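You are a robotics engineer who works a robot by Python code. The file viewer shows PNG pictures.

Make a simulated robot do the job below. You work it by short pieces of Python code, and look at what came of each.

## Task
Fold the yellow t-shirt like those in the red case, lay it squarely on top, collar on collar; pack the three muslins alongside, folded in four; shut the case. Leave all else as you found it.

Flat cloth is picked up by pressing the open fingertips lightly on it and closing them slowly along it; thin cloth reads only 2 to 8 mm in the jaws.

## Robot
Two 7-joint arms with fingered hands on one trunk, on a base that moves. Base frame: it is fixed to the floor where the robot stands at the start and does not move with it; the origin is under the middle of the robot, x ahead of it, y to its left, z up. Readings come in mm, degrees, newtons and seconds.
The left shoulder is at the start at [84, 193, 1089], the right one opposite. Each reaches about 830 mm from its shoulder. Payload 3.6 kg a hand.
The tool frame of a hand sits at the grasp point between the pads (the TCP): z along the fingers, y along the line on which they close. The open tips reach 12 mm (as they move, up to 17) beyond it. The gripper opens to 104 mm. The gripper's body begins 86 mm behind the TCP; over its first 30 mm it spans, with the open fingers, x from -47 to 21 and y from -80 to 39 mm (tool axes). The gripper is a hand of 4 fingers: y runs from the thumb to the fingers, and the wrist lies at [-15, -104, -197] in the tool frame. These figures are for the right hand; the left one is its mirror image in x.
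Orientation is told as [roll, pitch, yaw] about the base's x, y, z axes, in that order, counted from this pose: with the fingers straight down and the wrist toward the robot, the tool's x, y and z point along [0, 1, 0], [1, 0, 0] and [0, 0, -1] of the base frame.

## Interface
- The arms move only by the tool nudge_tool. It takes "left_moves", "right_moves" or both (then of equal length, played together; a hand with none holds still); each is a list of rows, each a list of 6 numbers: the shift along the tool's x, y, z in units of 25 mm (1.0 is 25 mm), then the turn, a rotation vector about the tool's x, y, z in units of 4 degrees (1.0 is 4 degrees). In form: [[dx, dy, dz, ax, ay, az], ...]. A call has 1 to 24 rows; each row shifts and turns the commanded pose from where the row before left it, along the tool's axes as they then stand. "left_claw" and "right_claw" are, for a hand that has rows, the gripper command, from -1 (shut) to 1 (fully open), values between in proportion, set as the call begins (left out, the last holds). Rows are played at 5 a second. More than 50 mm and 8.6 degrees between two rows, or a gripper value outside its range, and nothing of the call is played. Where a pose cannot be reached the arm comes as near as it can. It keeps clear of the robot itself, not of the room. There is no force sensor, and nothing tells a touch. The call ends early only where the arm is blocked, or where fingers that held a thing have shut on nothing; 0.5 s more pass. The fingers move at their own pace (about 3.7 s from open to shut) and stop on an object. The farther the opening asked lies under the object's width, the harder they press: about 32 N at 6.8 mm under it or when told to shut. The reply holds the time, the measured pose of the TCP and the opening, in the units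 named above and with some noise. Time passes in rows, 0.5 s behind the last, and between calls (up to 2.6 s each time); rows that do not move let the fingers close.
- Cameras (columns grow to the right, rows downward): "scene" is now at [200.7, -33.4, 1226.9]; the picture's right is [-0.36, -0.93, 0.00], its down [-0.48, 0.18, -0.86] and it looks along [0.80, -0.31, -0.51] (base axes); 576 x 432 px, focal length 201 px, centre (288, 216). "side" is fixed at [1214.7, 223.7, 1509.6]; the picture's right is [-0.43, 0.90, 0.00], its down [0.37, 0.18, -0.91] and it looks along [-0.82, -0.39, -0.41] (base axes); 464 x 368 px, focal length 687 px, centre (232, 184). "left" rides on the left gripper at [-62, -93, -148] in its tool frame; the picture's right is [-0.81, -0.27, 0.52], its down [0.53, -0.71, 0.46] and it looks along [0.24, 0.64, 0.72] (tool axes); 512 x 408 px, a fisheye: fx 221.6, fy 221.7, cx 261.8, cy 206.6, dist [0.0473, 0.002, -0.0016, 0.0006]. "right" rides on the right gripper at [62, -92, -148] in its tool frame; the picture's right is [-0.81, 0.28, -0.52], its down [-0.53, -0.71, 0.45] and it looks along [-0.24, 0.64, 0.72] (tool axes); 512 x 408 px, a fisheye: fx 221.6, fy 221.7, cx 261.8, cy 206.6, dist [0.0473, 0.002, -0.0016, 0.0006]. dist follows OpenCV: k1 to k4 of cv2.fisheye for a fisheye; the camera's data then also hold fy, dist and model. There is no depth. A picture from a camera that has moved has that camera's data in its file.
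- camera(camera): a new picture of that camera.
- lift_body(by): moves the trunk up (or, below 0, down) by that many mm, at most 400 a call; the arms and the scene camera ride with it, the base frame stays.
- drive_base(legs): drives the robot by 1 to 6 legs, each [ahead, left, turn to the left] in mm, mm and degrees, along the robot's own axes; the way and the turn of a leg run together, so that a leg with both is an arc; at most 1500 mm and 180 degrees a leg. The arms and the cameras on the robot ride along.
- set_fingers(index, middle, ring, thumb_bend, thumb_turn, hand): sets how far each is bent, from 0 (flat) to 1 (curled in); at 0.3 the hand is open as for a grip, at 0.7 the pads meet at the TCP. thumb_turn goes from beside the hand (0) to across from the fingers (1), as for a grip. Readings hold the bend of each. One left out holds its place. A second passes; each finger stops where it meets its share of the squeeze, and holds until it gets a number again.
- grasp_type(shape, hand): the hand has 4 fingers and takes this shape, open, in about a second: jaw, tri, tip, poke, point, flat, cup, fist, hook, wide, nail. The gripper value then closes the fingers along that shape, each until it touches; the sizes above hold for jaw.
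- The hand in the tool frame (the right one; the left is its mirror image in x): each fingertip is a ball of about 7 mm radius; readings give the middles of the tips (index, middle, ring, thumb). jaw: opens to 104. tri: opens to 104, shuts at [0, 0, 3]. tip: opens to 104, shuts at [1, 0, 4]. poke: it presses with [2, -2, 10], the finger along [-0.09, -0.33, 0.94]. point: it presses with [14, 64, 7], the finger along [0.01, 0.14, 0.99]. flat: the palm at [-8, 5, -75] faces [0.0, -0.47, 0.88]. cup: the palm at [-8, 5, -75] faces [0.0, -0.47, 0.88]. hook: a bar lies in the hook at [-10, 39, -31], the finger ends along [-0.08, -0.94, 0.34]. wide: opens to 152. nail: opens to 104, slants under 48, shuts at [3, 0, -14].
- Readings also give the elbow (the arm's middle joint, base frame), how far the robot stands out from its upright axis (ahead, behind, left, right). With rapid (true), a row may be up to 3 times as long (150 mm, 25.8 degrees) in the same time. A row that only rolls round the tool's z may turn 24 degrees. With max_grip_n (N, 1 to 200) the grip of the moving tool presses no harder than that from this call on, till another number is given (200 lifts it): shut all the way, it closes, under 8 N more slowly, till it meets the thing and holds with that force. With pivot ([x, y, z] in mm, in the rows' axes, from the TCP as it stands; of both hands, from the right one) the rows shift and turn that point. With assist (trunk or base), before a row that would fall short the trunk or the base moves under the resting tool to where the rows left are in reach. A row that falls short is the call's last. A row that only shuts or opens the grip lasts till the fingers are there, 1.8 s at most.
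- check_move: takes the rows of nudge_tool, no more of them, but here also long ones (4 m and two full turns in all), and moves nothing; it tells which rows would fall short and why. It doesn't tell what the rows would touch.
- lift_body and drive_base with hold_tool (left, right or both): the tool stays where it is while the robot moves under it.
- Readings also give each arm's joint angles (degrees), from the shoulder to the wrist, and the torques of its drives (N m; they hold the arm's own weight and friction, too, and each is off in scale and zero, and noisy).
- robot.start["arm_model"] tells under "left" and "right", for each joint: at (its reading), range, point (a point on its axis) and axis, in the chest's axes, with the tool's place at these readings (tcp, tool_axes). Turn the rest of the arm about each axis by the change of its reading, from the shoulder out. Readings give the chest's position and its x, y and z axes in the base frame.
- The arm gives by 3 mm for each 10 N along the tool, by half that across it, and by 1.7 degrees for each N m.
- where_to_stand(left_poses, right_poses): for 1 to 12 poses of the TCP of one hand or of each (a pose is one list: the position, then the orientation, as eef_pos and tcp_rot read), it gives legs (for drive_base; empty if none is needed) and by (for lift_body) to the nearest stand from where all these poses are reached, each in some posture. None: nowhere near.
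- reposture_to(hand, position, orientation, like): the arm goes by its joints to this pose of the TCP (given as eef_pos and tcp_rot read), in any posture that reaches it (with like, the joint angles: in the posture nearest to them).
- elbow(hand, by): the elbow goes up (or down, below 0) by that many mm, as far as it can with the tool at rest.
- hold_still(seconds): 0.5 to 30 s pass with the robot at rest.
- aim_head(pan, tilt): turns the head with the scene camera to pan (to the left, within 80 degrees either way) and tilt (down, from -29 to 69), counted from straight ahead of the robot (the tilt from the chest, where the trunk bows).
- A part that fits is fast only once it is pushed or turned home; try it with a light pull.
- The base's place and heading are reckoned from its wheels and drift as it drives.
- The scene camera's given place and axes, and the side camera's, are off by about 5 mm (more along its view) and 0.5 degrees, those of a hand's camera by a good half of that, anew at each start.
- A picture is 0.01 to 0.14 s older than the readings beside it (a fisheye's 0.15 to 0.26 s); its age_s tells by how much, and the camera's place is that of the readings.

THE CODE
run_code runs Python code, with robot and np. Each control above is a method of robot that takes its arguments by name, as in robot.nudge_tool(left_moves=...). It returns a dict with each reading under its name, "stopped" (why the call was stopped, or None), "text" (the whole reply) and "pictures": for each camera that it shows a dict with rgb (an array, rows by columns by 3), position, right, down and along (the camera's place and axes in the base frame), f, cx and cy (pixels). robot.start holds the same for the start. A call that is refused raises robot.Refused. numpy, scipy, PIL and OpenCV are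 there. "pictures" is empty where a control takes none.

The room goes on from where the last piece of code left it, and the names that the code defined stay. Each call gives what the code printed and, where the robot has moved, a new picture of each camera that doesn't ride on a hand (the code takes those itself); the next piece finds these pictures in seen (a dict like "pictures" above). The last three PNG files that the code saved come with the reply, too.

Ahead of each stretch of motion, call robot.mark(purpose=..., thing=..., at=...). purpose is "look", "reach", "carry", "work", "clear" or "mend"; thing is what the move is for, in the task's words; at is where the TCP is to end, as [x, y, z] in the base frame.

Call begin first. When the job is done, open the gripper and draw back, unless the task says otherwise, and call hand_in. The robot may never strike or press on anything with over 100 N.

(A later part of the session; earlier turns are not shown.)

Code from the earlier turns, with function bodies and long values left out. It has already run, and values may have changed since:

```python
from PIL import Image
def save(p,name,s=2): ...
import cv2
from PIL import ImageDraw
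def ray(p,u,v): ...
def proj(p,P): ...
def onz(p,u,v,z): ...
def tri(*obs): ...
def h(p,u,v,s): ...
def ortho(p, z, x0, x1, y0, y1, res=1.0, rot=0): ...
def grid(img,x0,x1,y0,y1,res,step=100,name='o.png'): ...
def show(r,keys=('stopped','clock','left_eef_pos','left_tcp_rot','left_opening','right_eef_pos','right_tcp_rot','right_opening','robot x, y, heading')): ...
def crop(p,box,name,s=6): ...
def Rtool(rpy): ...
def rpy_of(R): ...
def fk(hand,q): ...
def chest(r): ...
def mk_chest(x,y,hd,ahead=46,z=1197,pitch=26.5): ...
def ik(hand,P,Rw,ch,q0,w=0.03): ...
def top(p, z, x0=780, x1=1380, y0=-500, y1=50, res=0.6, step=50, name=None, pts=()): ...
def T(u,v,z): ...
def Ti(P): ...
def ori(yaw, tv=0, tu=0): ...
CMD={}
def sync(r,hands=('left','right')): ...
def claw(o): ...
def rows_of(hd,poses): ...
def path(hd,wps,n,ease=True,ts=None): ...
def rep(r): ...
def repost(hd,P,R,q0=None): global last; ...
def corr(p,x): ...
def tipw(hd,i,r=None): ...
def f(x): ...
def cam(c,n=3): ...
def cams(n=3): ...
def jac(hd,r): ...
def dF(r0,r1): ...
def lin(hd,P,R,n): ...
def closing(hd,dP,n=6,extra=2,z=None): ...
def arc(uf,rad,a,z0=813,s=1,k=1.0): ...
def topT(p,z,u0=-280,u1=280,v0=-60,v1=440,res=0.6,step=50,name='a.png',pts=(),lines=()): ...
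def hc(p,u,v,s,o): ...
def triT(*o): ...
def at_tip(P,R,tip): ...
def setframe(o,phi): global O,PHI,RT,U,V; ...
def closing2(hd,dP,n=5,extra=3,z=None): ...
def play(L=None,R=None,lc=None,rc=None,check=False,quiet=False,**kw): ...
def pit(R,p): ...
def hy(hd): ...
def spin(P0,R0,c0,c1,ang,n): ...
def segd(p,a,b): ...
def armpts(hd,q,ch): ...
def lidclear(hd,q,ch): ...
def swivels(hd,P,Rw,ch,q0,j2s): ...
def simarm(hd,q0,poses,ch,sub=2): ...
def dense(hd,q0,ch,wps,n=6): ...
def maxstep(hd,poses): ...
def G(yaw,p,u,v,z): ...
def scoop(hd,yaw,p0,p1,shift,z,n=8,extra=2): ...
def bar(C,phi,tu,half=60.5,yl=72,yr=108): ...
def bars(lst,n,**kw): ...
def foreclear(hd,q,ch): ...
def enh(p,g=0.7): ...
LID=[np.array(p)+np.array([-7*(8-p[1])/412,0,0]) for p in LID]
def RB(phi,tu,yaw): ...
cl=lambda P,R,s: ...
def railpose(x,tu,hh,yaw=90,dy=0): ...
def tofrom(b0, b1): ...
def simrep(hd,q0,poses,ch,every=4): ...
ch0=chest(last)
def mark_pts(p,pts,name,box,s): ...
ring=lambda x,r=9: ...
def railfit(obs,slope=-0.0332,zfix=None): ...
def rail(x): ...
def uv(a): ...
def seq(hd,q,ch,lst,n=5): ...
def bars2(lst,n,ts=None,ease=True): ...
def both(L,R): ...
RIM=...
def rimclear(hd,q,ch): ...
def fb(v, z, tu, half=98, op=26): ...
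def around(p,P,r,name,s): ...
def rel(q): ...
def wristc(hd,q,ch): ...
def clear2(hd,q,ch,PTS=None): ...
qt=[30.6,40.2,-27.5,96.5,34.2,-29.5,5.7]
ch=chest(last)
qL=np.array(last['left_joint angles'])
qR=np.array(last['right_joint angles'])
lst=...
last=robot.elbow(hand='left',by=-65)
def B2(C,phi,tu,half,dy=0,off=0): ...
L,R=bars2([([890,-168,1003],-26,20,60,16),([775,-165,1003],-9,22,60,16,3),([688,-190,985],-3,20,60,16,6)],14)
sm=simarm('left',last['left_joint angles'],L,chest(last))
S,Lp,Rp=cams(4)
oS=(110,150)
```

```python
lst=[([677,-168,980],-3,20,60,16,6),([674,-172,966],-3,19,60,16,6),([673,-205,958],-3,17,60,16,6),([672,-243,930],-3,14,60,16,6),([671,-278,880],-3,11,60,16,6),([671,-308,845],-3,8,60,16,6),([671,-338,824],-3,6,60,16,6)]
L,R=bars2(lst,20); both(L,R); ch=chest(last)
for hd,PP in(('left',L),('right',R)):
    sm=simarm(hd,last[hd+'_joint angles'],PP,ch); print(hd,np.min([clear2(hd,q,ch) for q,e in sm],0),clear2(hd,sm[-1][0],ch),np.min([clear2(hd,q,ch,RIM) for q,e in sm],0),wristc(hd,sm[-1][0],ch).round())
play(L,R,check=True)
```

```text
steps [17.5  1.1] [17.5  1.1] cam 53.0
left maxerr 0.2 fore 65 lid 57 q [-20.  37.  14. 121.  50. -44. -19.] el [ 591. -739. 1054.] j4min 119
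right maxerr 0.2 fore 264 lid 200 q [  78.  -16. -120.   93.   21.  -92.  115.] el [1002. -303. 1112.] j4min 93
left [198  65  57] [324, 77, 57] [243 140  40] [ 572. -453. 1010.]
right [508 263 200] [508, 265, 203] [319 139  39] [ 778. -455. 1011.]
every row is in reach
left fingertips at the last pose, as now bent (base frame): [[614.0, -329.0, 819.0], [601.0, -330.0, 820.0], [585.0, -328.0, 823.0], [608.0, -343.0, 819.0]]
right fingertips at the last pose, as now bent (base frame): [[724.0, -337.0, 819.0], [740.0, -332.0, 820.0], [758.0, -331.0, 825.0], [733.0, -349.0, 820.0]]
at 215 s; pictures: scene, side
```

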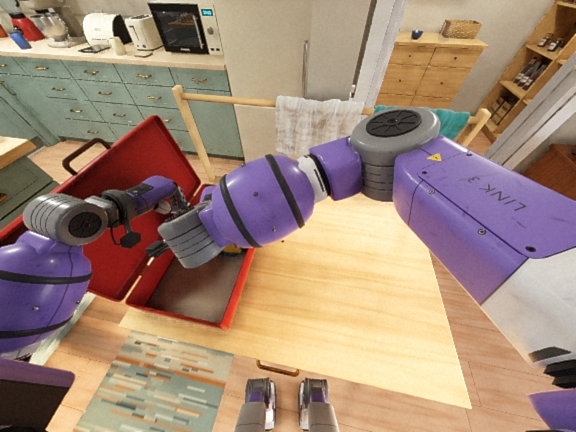

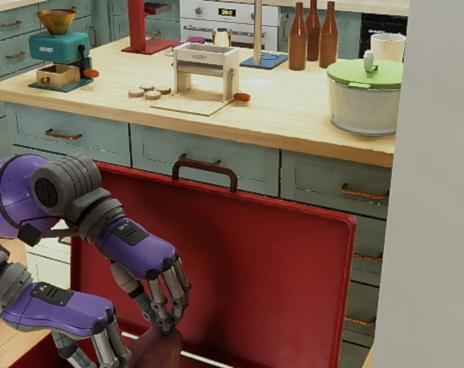

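```python
lst=[([683,-168,980],-3,20,60,16,8),([681,-172,966],-3,19,60,16,10),([680,-205,958],-3,17,60,16,12),([679,-243,930],-3,14,60,16,12),([678,-278,880],-3,11,60,16,12),([677,-308,845],-3,8,60,16,12),([677,-338,824],-3,6,60,16,12)]
L,R=bars2(lst,20); both(L,R)
sm=simarm('left',last['left_joint angles'],L,ch); print(np.min([clear2('left',q,ch) for q,e in sm],0))
robot.mark(purpose='carry',thing='pink muslin',at=[737,-341,824])
play(L,R)
S,Lp,Rp=cams(4); save(enh(Lp),'l.png',2); save(enh(Rp),'r.png',2); crop(enh(S),(110,170,300,340),'a.png',5)
```

```text
steps [17.4  1.6] [17.4  1.6] cam 53.0
left maxerr 0.2 fore 82 lid 68 q [-20.  34.  14. 123.  42. -45. -10.] el [ 607. -743. 1045.] j4min 121
right maxerr 0.2 fore 278 lid 207 q [  80.  -14. -121.   96.   20.  -88.  112.] el [1013. -293. 1117.] j4min 96
[199  82  68]
t=219.5 stopped=None
 left uvz=[ 616.2 -335.8  822.9] err=[-0.9 -0.9 -1.1] ang=0.3 open=0.0 q=[-19.8, 33.0, 14.2, 122.9, 41.8, -45.5, -11.0] el=[ 610. -744. 1043.]
   tips=[[-1.7, 6.2, 4.4], [11.2, 1.2, 3.8], [26.7, -0.7, 1.3], [1.2, -9.1, 4.4]] tq=[-0.05, 5.91, 5.56, 5.26, -0.7, 0.85, 0.13]
 right uvz=[ 734.6 -339.8  825.1] err=[-2.3  1.3  1.1] ang=0.3 open=0.0 q=[47.1, -3.9, -91.8, 96.3, -11.7, -90.9, 75.3] el=[1075. -388.  997.]
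   tips=[[6.4, 5.0, 5.5], [-11.1, 4.7, 4.8], [-28.5, -0.6, 0.5], [0.6, -8.8, 3.4]] tq=[5.42, -5.57, 3.42, 5.68, -0.26, -0.34, -0.24] 
 chest [959.0, -579.5, 1271.8] [963.4, -600.2, 97.9]
at 220 s; pictures: scene, side, l.png, r.png, a.png
```

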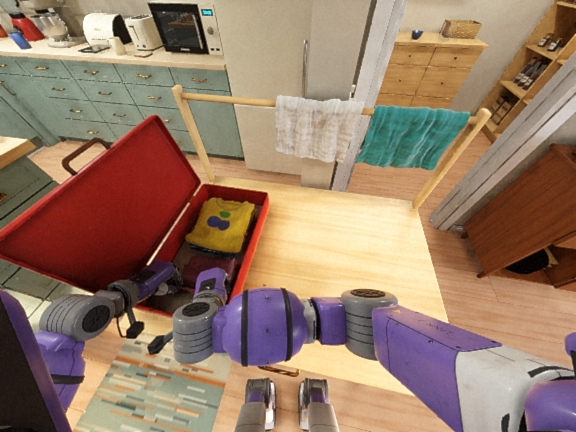

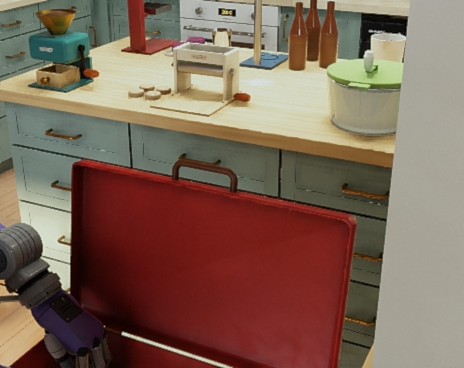

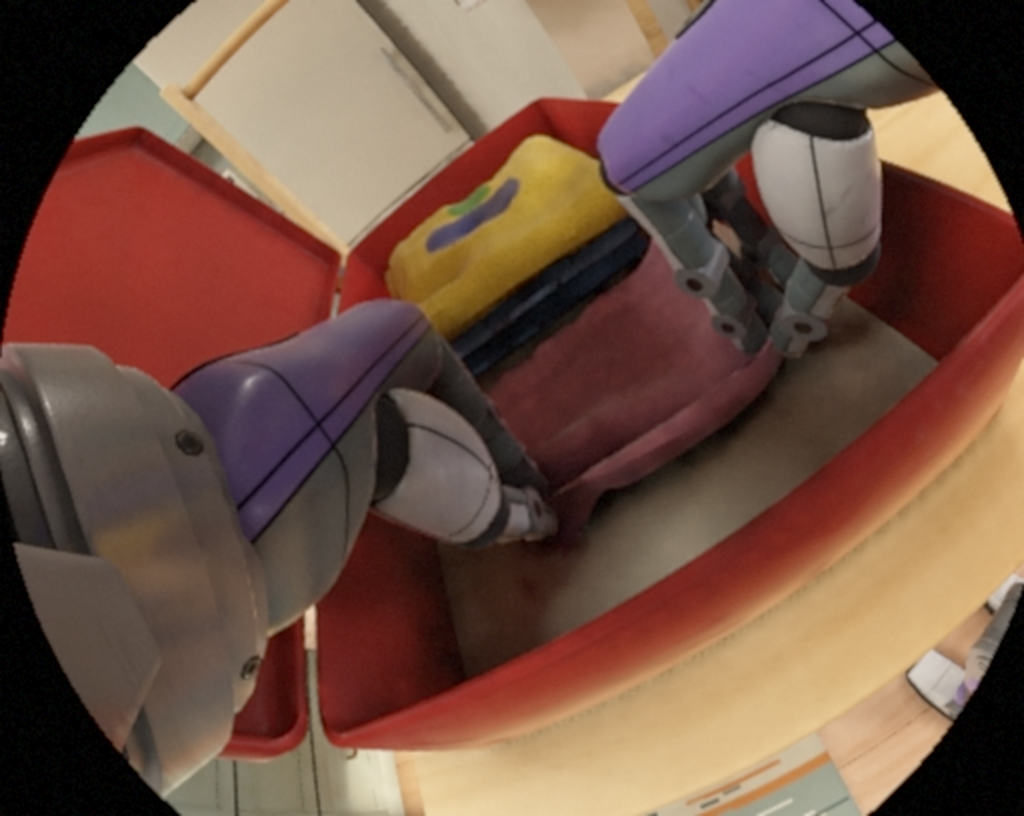

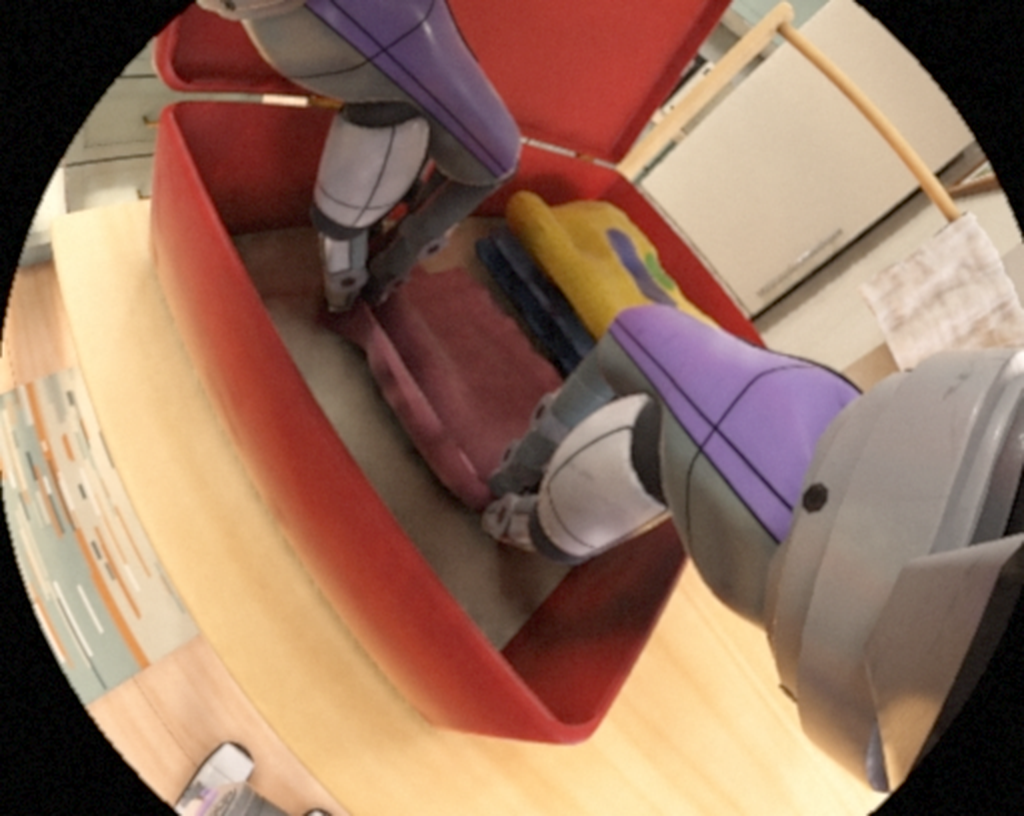

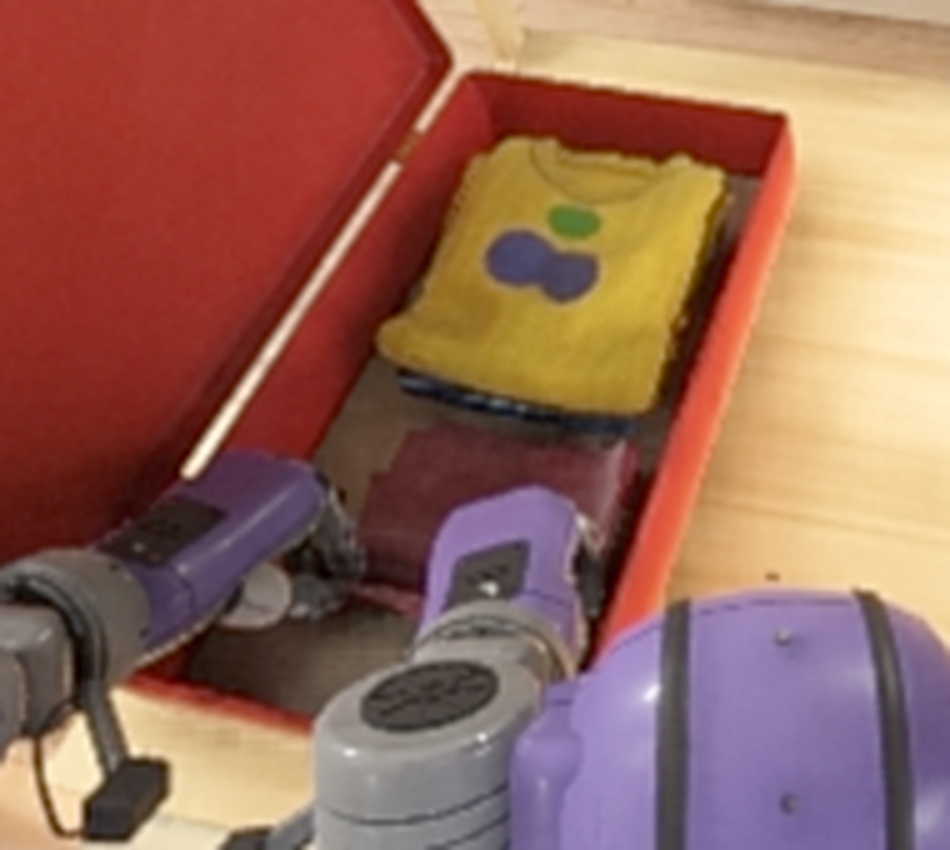

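```python
L1,R1=bars2([([677,-346,824],-3,3,60,16,12)],4,ease=False)
sv=dict(CMD); CMD['left']=L1[-1];CMD['right']=R1[-1]
L2_,R2_=bars2([([679,-340,870],-3,5,60,16,12),([705,-275,955],-3,16,64,14,10),([790,-175,1050],-2,27,76,8,5)],12)
CMD.update(sv); L=[CMD['left']]*2+L1+L2_;R=[CMD['right']]*2+R1+R2_
both(L,R); sm=simarm('left',last['left_joint angles'],L,ch); print(np.min([clear2('left',q,ch) for q,e in sm],0))
robot.mark(purpose='clear',thing='pink muslin',at=list(map(float,R[-1][0].round())))
play(L,R,lc=28,rc=28)
S,Lp,Rp=cams(5); crop(enh(S),(110,170,300,340),'a.png',5)
top(enh(S,.55),810,530,810,-430,-190,0.35,step=20,name='b.png'); save(enh(Lp),'l.png',2)
```

```text
steps [33.9  3.3] [34.8  3.5] cam 54.0
left maxerr 0.0 fore 91 lid 68 q [ 21.  29.  -3. 140.  23. -72.  14.] el [ 610. -563.  995.] j4min 123
right maxerr 0.0 fore 279 lid 206 q [  66.   13.  -74.  128.  -12. -112.   64.] el [1156. -291. 1068.] j4min 96
[184  91  68]
t=224.4 stopped=None
 left uvz=[ 713.4 -171.9 1049.7] err=[-0.6  0.4 -0.3] ang=0.3 open=28.7 q=[21.0, 29.4, -3.0, 139.6, 22.4, -72.5, 14.5] el=[ 608. -563.  996.]
   tips=[[-7.1, 20.8, 4.4], [10.7, 20.5, 4.1], [27.0, 20.6, 0.3], [-0.3, -21.3, 3.2]] tq=[5.66, 4.53, 3.23, 4.33, -0.38, 1.07, 0.23]
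 right uvz=[ 866.5 -175.9 1049.7] err=[ 0.5  1.8 -0.3] ang=0.2 open=28.4 q=[65.9, 13.3, -74.2, 127.5, -12.0, -111.7, 64.1] el=[1157. -291. 1068.]
   tips=[[6.0, 20.7, 4.2], [-10.6, 20.9, 4.2], [-27.7, 20.5, -0.4], [0.4, -21.8, 2.7]] tq=[10.35, -2.37, 5.36, 3.83, -1.03, 0.45, -0.01] 
 chest [958.8, -579.7, 1272.2] [963.3, -600.2, 97.9]
at 224 s; pictures: scene, side, a.png, b.png, l.png
```

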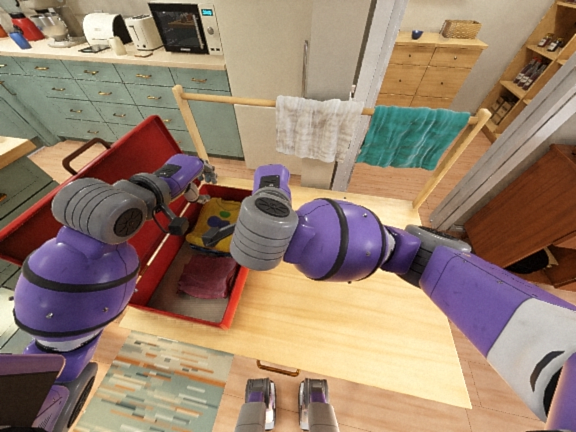

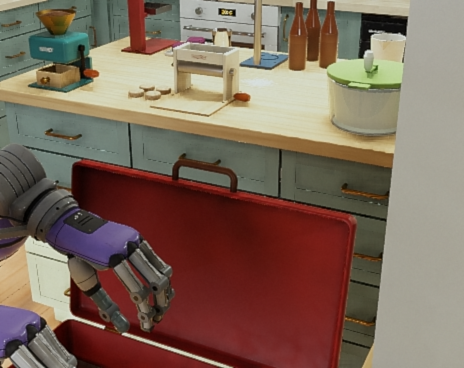

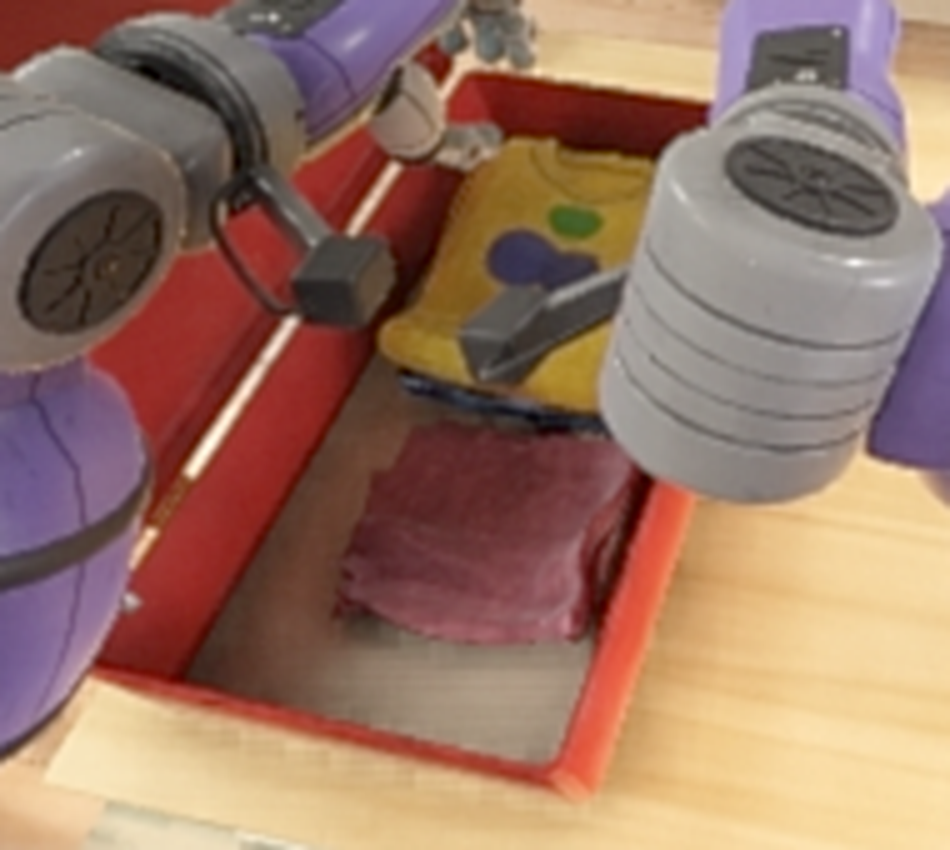

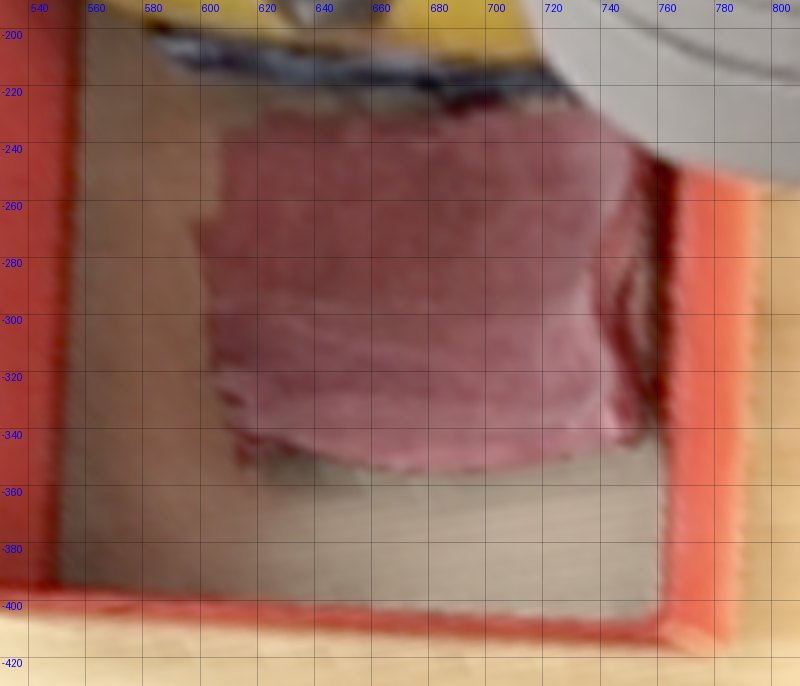

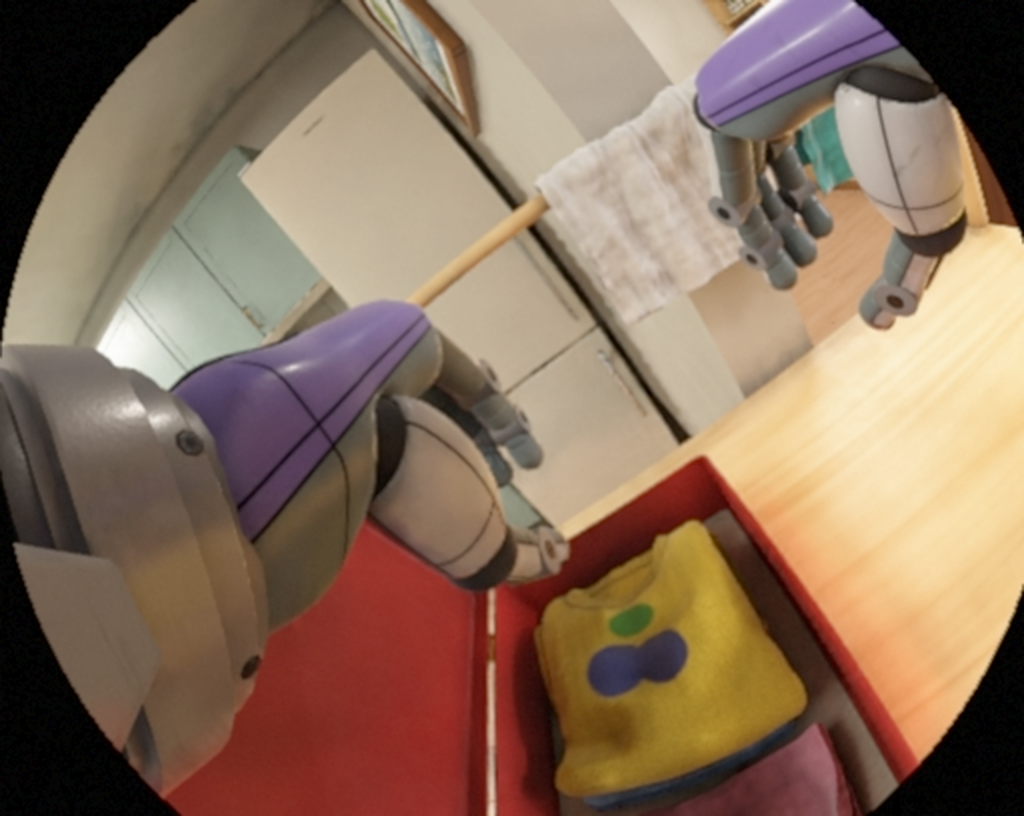

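```python
def front(p,x0,x1,z0,z1,name,dy=0,res=0.6):
    xs=np.arange(x0,x1,res);zs=np.arange(z1,z0,-res); X,Zz=np.meshgrid(xs,zs); Y=104.5-0.0332*(X-794)+dy
    uv_=proj(p,np.stack([X,Y,Zz],-1)).astype(np.float32); img=cv2.remap(p['rgb'],uv_[...,0],uv_[...,1],cv2.INTER_CUBIC)
    im=Image.fromarray(img); d=ImageDraw.Draw(im,'RGBA')
    for x in np.arange(np.ceil(x0/20)*20,x1,20): c=(x-x0)/res; d.line([(c,0),(c,im.height)],fill=(0,0,0,50)); d.text((c+2,2),str(int(x)),fill=(0,0,255,255))
    for z in np.arange(np.ceil(z0/20)*20,z1,20): r_=(z1-z)/res; d.line([(0,r_),(im.width,r_)],fill=(0,0,0,50)); d.text((2,r_),str(int(z)),fill=(0,0,255,255))
    im.save(name)
front(S,760,1400,940,1180,'a.png',res=0.5); front(Rp,760,1400,940,1180,'b.png',res=0.5); save(Rp,'r.png',2)
```

```text
at 224 s; pictures: a.png, b.png, r.png
```

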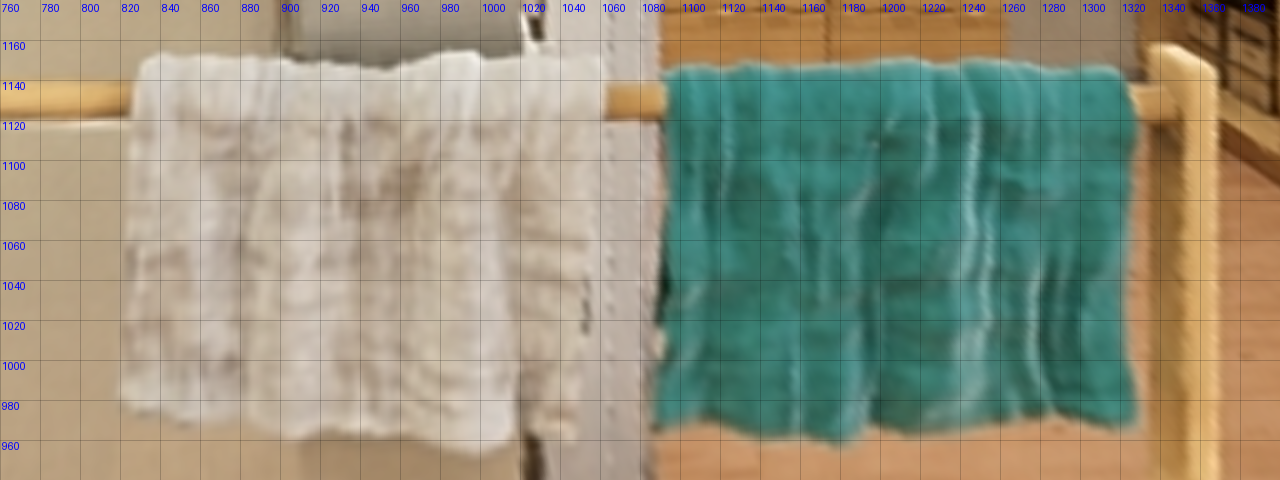

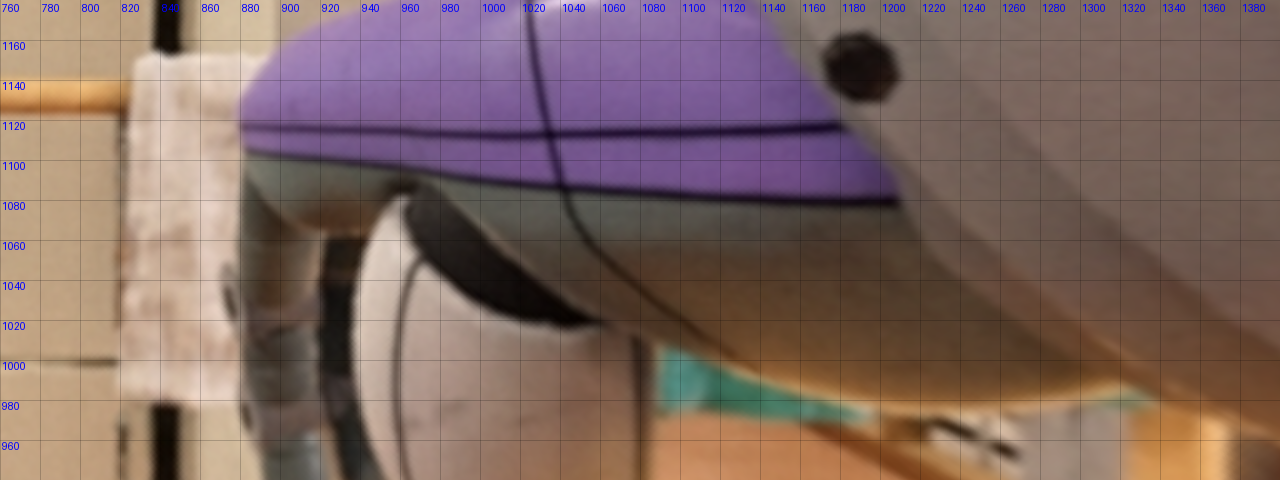

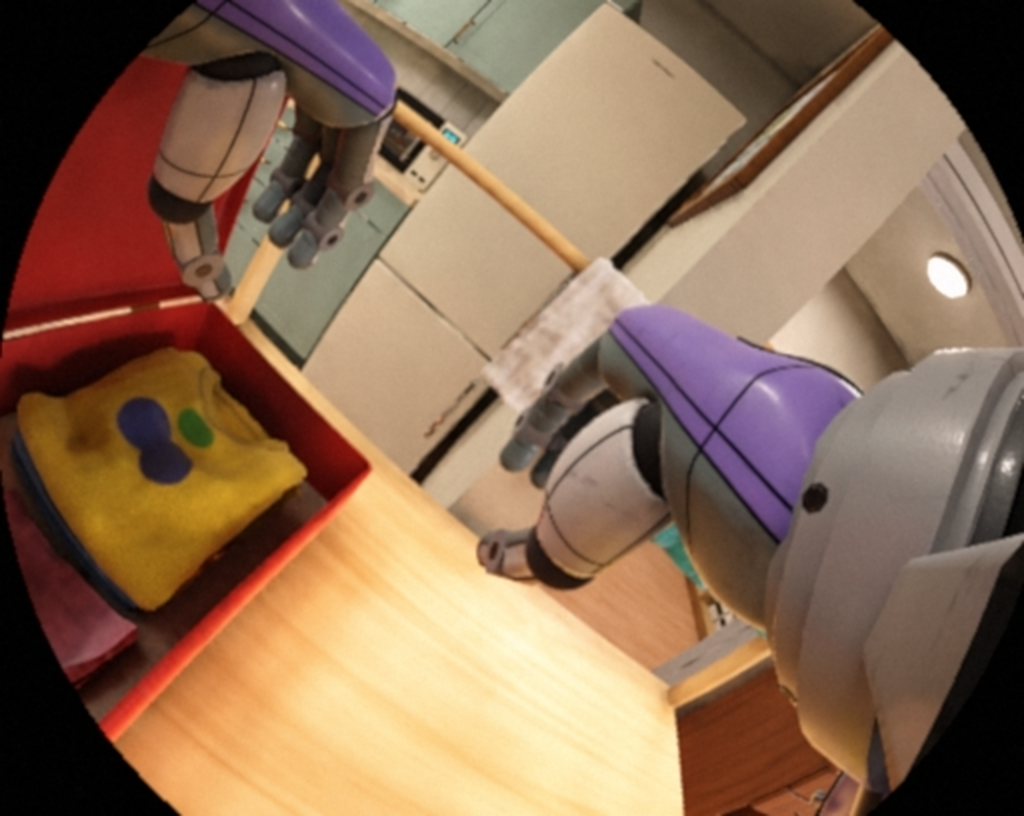

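```python
xl,xr,tu=852,1036,40
L=path('left',[([790,-75,1135],RB(-2,37,89)),railpose(xl-8,tu,95),railpose(xl,tu,65)],12)
R=path('right',[([962,-80,1135],RB(-2,37,96)),railpose(xr-8,tu,95),railpose(xr,tu,65)],12)
both(L,R)
robot.mark(purpose='reach',thing='white muslin',at=list(map(float,railpose(xr,tu,1)[0].round())))
play(L,R,lc=50,rc=50)
S2_,Lp,Rp=cams(4); save(Lp,'l.png',2); save(Rp,'r.png',2); top(enh(S2_,.55),810,530,810,-430,-190,0.35,step=20,name='b.png')
```

```text
steps [37.1  2.2] [38.4  2.6] cam 57.0
left maxerr 0.0 fore 150 lid 150 q [ 65.   2. -25.  96.  -2. -65.  21.] el [ 734. -342. 1075.] j4min 96
right maxerr 0.0 fore 423 lid 372 q [ 77.  36. -50. 110.   3. -79.  60.] el [1278. -275. 1148.] j4min 110
t=227.3 stopped=None
 left uvz=[ 850.1   60.5 1181.5] err=[-0.4  1.9 -1.7] ang=0.3 open=49.8 q=[72.0, 12.9, -39.0, 95.6, 3.4, -64.5, 36.5] el=[ 677. -333. 1106.]
   tips=[[-6.4, 32.3, 4.3], [10.7, 32.7, 5.0], [28.3, 31.5, 0.1], [-0.3, -33.4, 3.3]] tq=[14.98, -1.44, 4.83, 4.86, -0.72, 1.01, 0.27]
 right uvz=[1035.8   54.1 1182.4] err=[ 1.3  1.6 -0.8] ang=0.2 open=48.2 q=[77.0, 36.4, -50.4, 109.7, 2.7, -79.1, 59.7] el=[1279. -274. 1148.]
   tips=[[5.7, 32.5, 3.9], [-10.6, 32.1, 4.6], [-28.1, 32.2, 0.2], [-0.7, -32.7, 3.1]] tq=[13.62, 0.79, 7.1, 3.45, -1.3, 0.65, 0.0] 
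 chest [958.9, -579.1, 1271.6] [963.4, -600.1, 97.9]
at 227 s; pictures: scene, side, l.png, r.png, b.png
```

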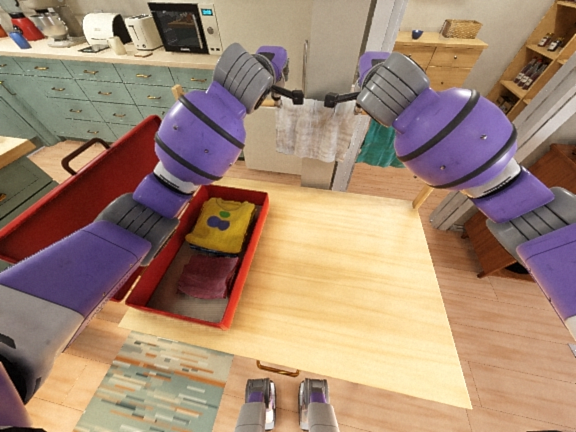

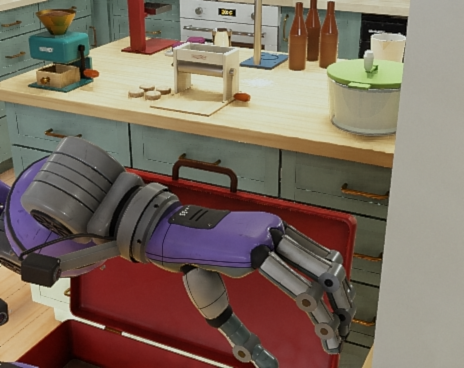

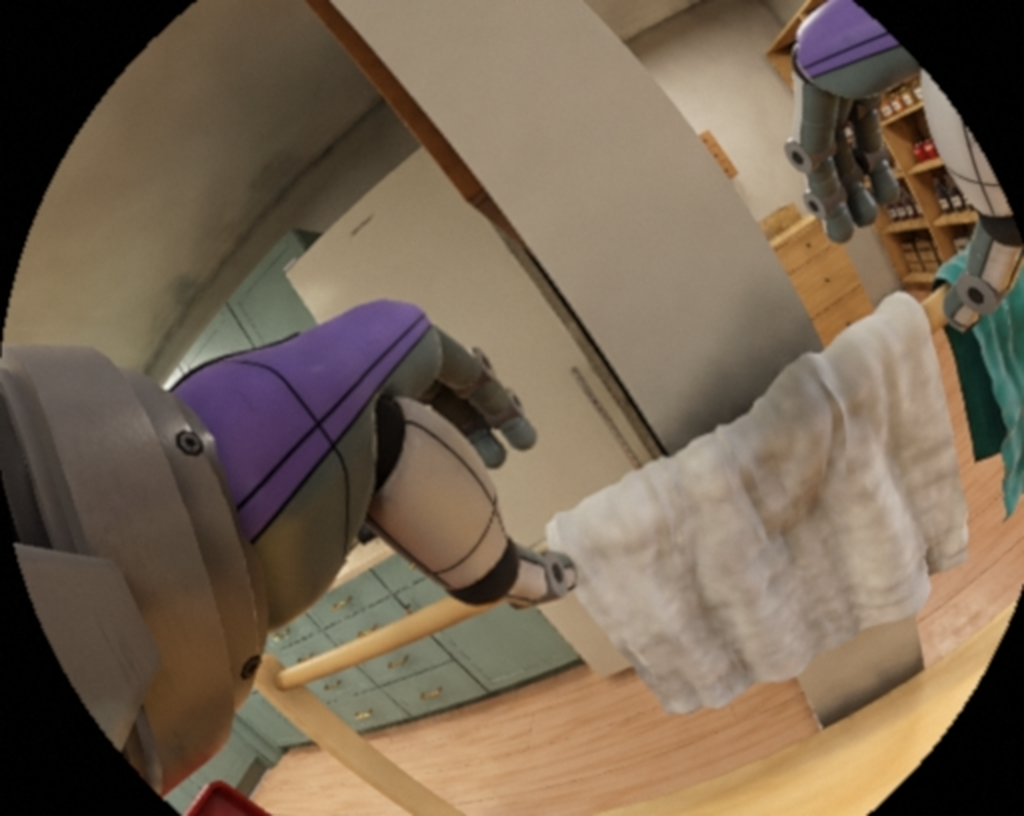

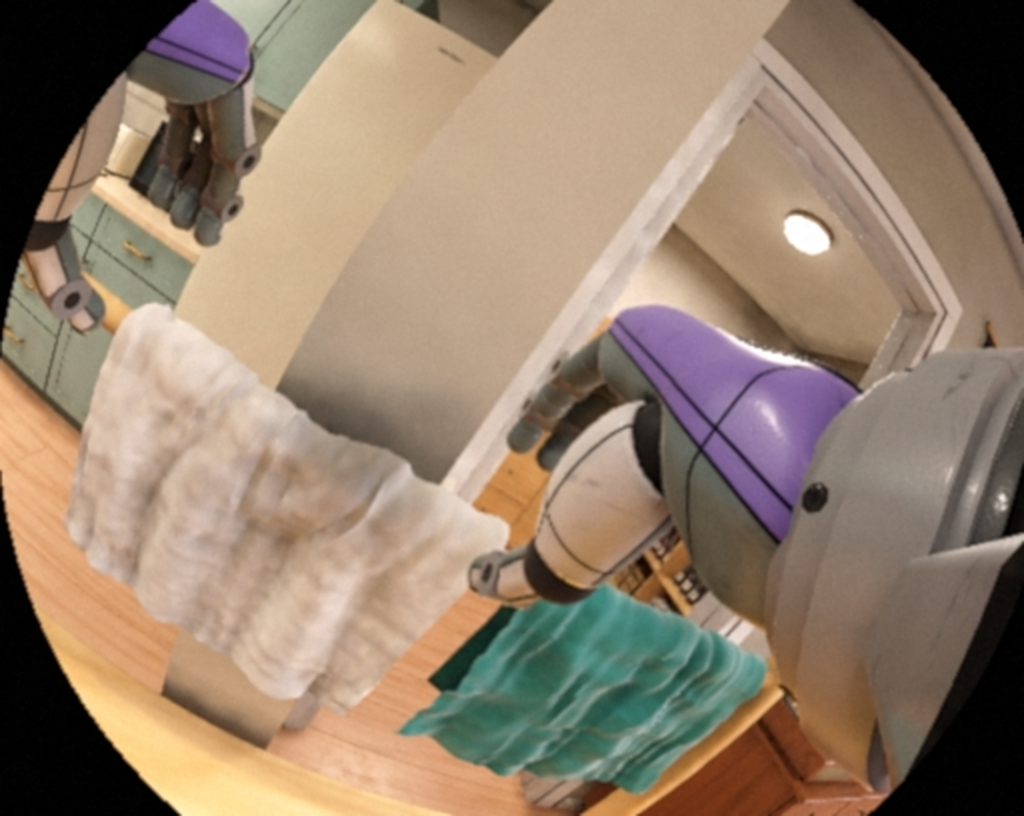

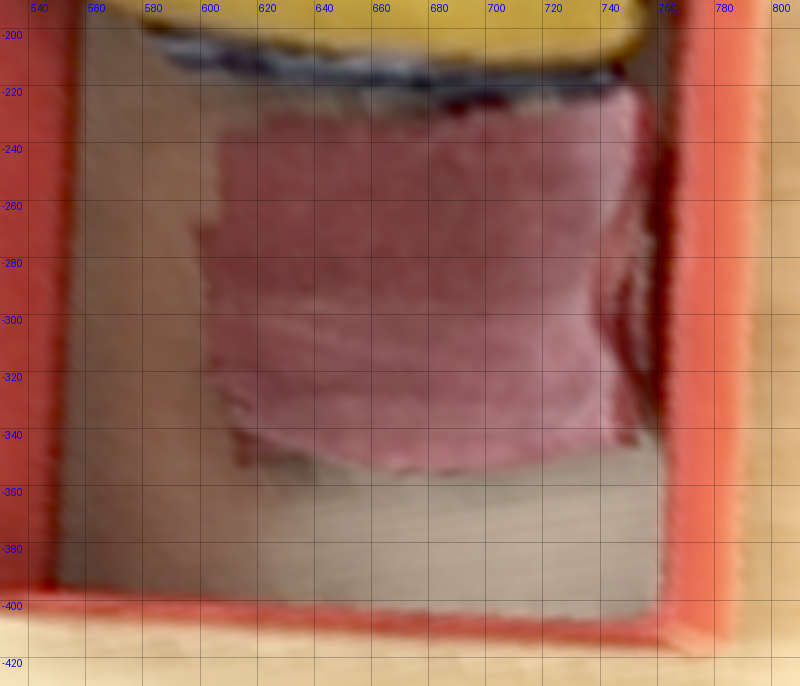

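```python
print('wall',tri(h(Lp,820,728,2),h(Rp,163,692,2)),tri(h(Lp,923,668,2),h(Rp,267,748,2)))
S=S2_
print('teal back',tri(h(Lp,976,462,2),h(Rp,428,680,2)),'front',tri(h(Lp,1005,520,2),h(Rp,398,732,2)))
print('white front R',tri(h(Lp,966,557,2),h(Rp,345,713,2)),'L',tri(h(Lp,668,711,2),h(Rp,66,522,2)))
print('top R',tri(h(Lp,903,293,2),h(Rp,508,522,2)),'top L',tri(h(Lp,549,525,2),h(Rp,152,303,2)))
print('rail',railfit([h(Lp,400,632,2),h(Lp,300,676,2),h(Lp,935,312,2),h(Rp,115,312,2)],zfix=1130.7))
```

```text
wall (array([907.5, 151.7, 774.6]), [1.0, 1.0]) (array([1024.7,  145.5,  776.4]), [0.9, 0.9])
teal back (array([1087.6,  109.9, 1009.2]), [1.0, 0.9]) front (array([1082.7,   83.1,  974.6]), [1.1, 1.0])
white front R (array([1042.3,   81.2,  976.5]), [1.4, 1.3]) L (array([ 829.1,   82.4, 1002.9]), [1.2, 1.2])
top R (array([1051.8,   85.3, 1155.3]), [3.3, 3.2]) top L (array([ 839.2,   93.7, 1152.8]), [1.7, 1.7])
rail (array([ 100.8, 1130.7]), array([-0.2, -2.2, -1.6,  4.2]))
at 227 s; pictures: none, as the robot has not moved
```

```python
def rail(x): return np.array([x,103-0.0332*(x-794),1130.7])
xl,xr,tl,tr=853,1035,36,45
L=path('left',[railpose(xl,tl,35),railpose(xl,tl,1)],6); R=path('right',[railpose(xr,tr,35),railpose(xr,tr,1)],6)
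both(L,R); play(L,R,quiet=True); rep(last)
Lp=cam('left',2); Rp=cam('right',2); save(Lp,'a.png',2)
hs=[1,1,1,1,1,2,4.5,7.5,10,12.5,14.5,16.5,18,20,20]
robot.mark(purpose='work',thing='white muslin',at=list(map(float,railpose(xr,tr,20)[0].round())))
play([railpose(xl,tl,a) for a in hs],[railpose(xr,tr,a) for a in hs],lc=0,rc=0,max_grip_n=8)
S,Lp,Rp=cams(2); save(Lp,'l.png',2); save(Rp,'r.png',2)
```

```text
steps [12.9  1.5] [12.9  1.9] cam 60.0
left maxerr 0.1 fore 187 lid 187 q [ 73.  10. -40.  82.   4. -57.  36.] el [ 694. -325. 1110.] j4min 82
right maxerr 0.1 fore 545 lid 521 q [ 72.  35. -53. 100.  -9. -67.  67.] el [1272. -283. 1124.] j4min 100
t=228.9 stopped=None
 left uvz=[ 852.2   99.9 1132.2] err=[-0.7  1.5 -2.1] ang=0.1 open=49.8 q=[74.9, 11.3, -43.6, 81.4, 5.3, -56.2, 38.9] el=[ 686. -323. 1118.]
   tips=[[-6.4, 32.3, 4.3], [10.7, 32.7, 5.0], [28.3, 31.5, 0.1], [-0.3, -33.4, 3.3]] tq=[16.09, -1.88, 4.93, 5.06, -0.75, 0.93, 0.32]
 right uvz=[1035.6   92.8 1132.8] err=[ 0.7  1.  -1.1] ang=0.2 open=48.2 q=[71.6, 34.5, -52.7, 100.1, -9.2, -66.3, 66.1] el=[1270. -283. 1122.]
   tips=[[5.7, 32.5, 3.9], [-10.6, 32.1, 4.6], [-28.1, 32.2, 0.2], [-0.7, -32.7, 3.1]] tq=[14.09, 0.96, 7.49, 4.45, -1.28, 0.56, -0.01] 
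 chest [958.9, -579.1, 1271.6] [963.4, -600.2, 97.9]
t=234.0 stopped=None
 left uvz=[ 851.5   88.2 1148.9] err=[-1.   1.  -0.8] ang=0.0 open=8.2 q=[75.1, 12.3, -42.9, 85.4, 6.3, -59.7, 38.3] el=[ 680. -324. 1119.]
   tips=[[-6.4, 7.5, 3.6], [10.6, 9.8, 3.2], [26.7, 15.5, 0.2], [-1.0, -6.5, 1.1]] tq=[15.69, -0.97, 5.02, 4.89, -0.7, 0.79, 0.25]
 right uvz=[1035.7   79.9 1146.6] err=[ 1.3  1.5 -0.7] ang=0.1 open=6.9 q=[71.8, 35.4, -51.9, 104.0, -7.9, -69.3, 64.8] el=[1275. -284. 1125.]
   tips=[[5.9, 9.4, 3.3], [-11.2, 9.4, 3.1], [-27.7, 13.5, -0.1], [-0.5, -4.3, 1.0]] tq=[14.72, 0.6, 7.47, 4.29, -1.04, 0.45, -0.08] 
 chest [958.9, -579.3, 1271.6] [963.4, -600.2, 97.9]
at 234 s; pictures: scene, side, a.png, l.png, r.png
```

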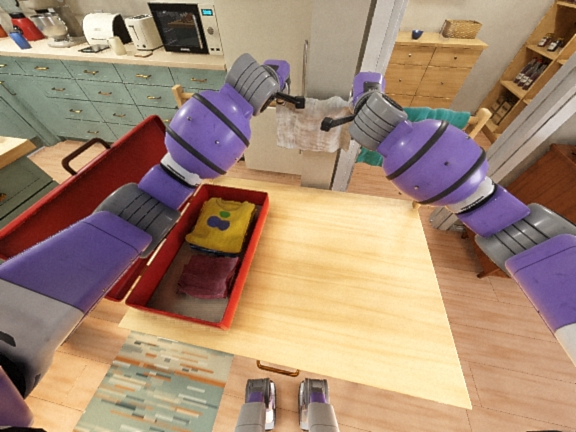

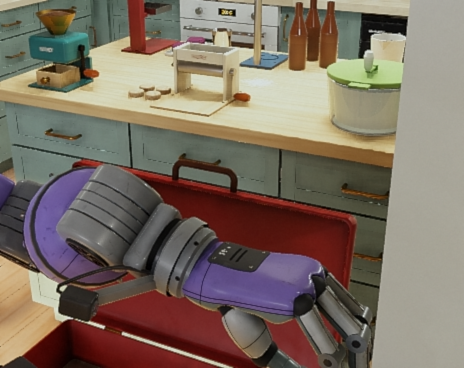

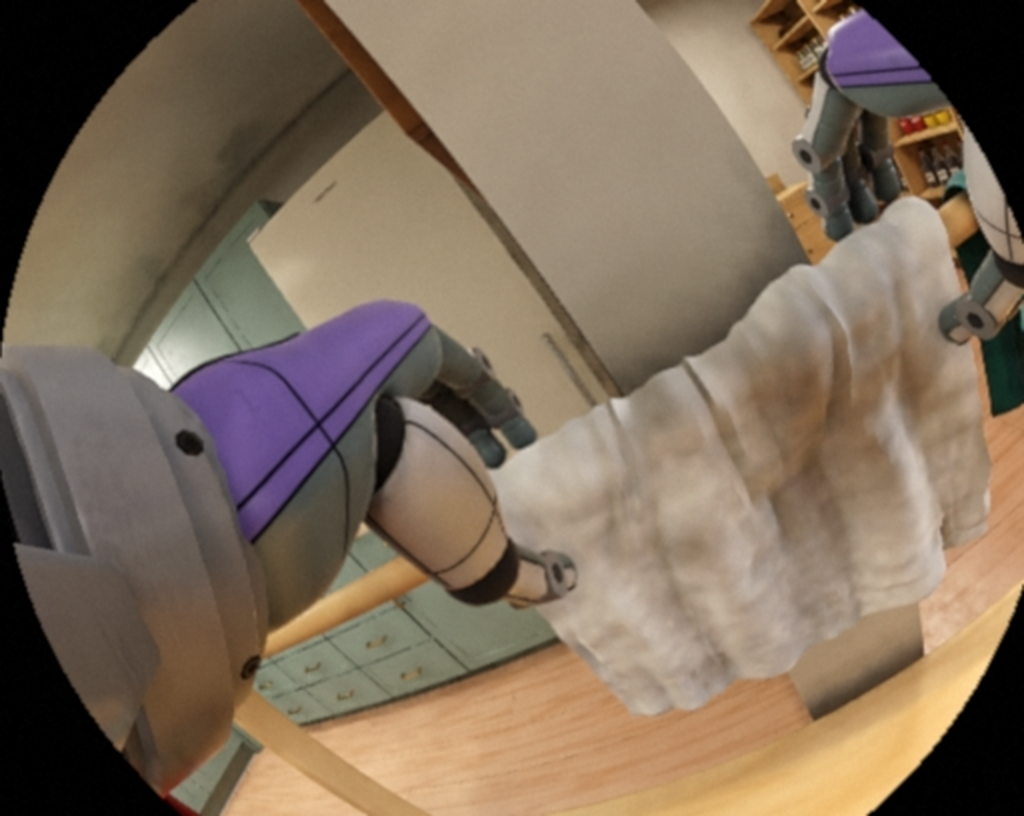

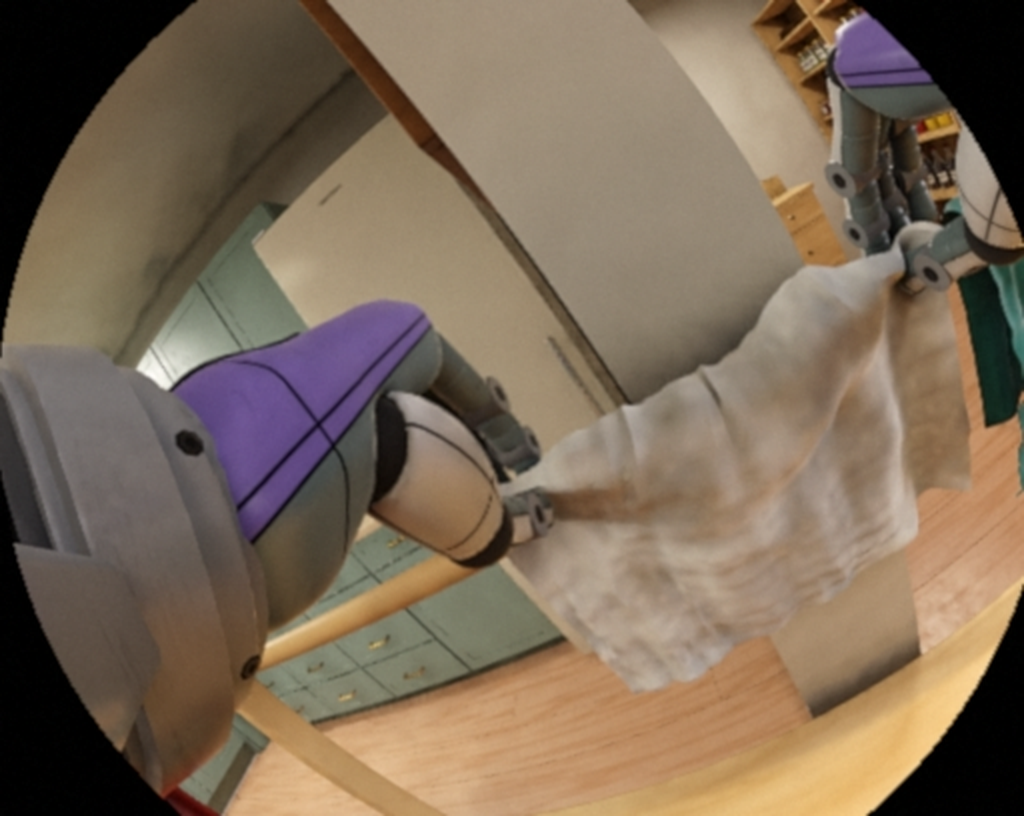

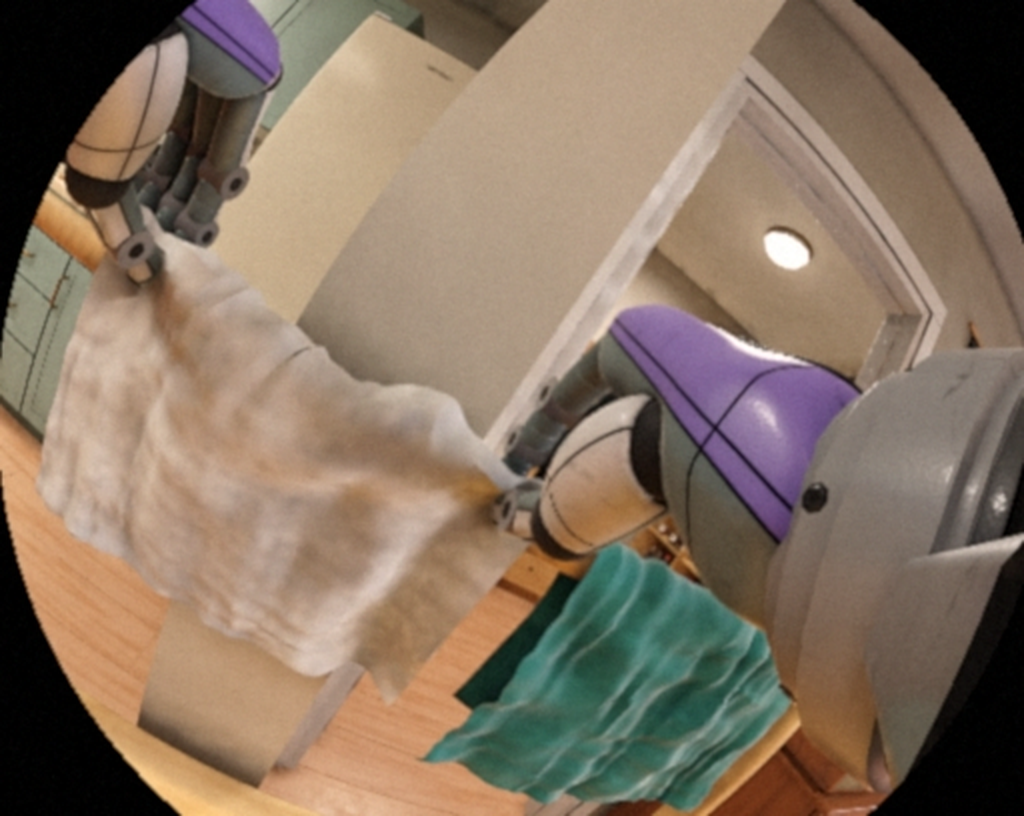

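```python
al=40
L,R=bars2([([944,62,1180],-2,42,91),([946,-5,1228],0,42,94),([950,-70,1195],12,42,97),([955,-85,1085],31,38,98),([958,-80,1005],al,32,98)],19)
both(L,R)
robot.mark(purpose='carry',thing='white muslin',at=list(map(float,R[-1][0].round())))
play([CMD['left']]+L,[CMD['right']]+R,max_grip_n=12)
S,Lp,Rp=cams(3); save(Lp,'l.png',2); save(Rp,'r.png',2)
```

```text
steps [34.8  4.5] [27.4  4.5] cam 58.0
left maxerr 0.0 fore 166 lid 166 q [  48.    2.  -63.  109.  -46. -115.   68.] el [ 755. -416. 1004.] j4min 88
right maxerr 0.0 fore 551 lid 486 q [ 64.  59. -63. 106.  34. -20.  36.] el [1377. -354. 1150.] j4min 106
t=238.6 stopped=None
 left uvz=[ 882.2 -141.8 1003.4] err=[-0.7  1.2 -1.6] ang=0.2 open=5.6 q=[41.8, -1.1, -57.6, 108.6, -52.8, -108.5, 62.9] el=[ 775. -441.  989.]
   tips=[[-6.1, 7.1, 3.7], [10.7, 8.4, 2.9], [26.8, 5.1, -0.4], [-0.3, -6.2, 1.1]] tq=[8.9, -5.81, 1.89, 5.54, -0.94, 0.53, 0.21]
 right uvz=[1033.2  -15.6 1004.1] err=[ 0.1  1.4 -0.9] ang=0.3 open=5.9 q=[65.0, 58.5, -63.9, 106.0, 32.4, -19.7, 37.3] el=[1376. -353. 1151.]
   tips=[[6.5, 10.2, 4.0], [-11.1, 10.3, 2.1], [-26.9, 4.6, 0.0], [-0.4, -2.9, 1.2]] tq=[10.78, 3.17, 8.71, 3.49, -0.32, 0.74, -0.02] 
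 chest [958.8, -579.4, 1271.9] [963.4, -600.2, 97.9]
at 239 s; pictures: scene, side, l.png, r.png
```

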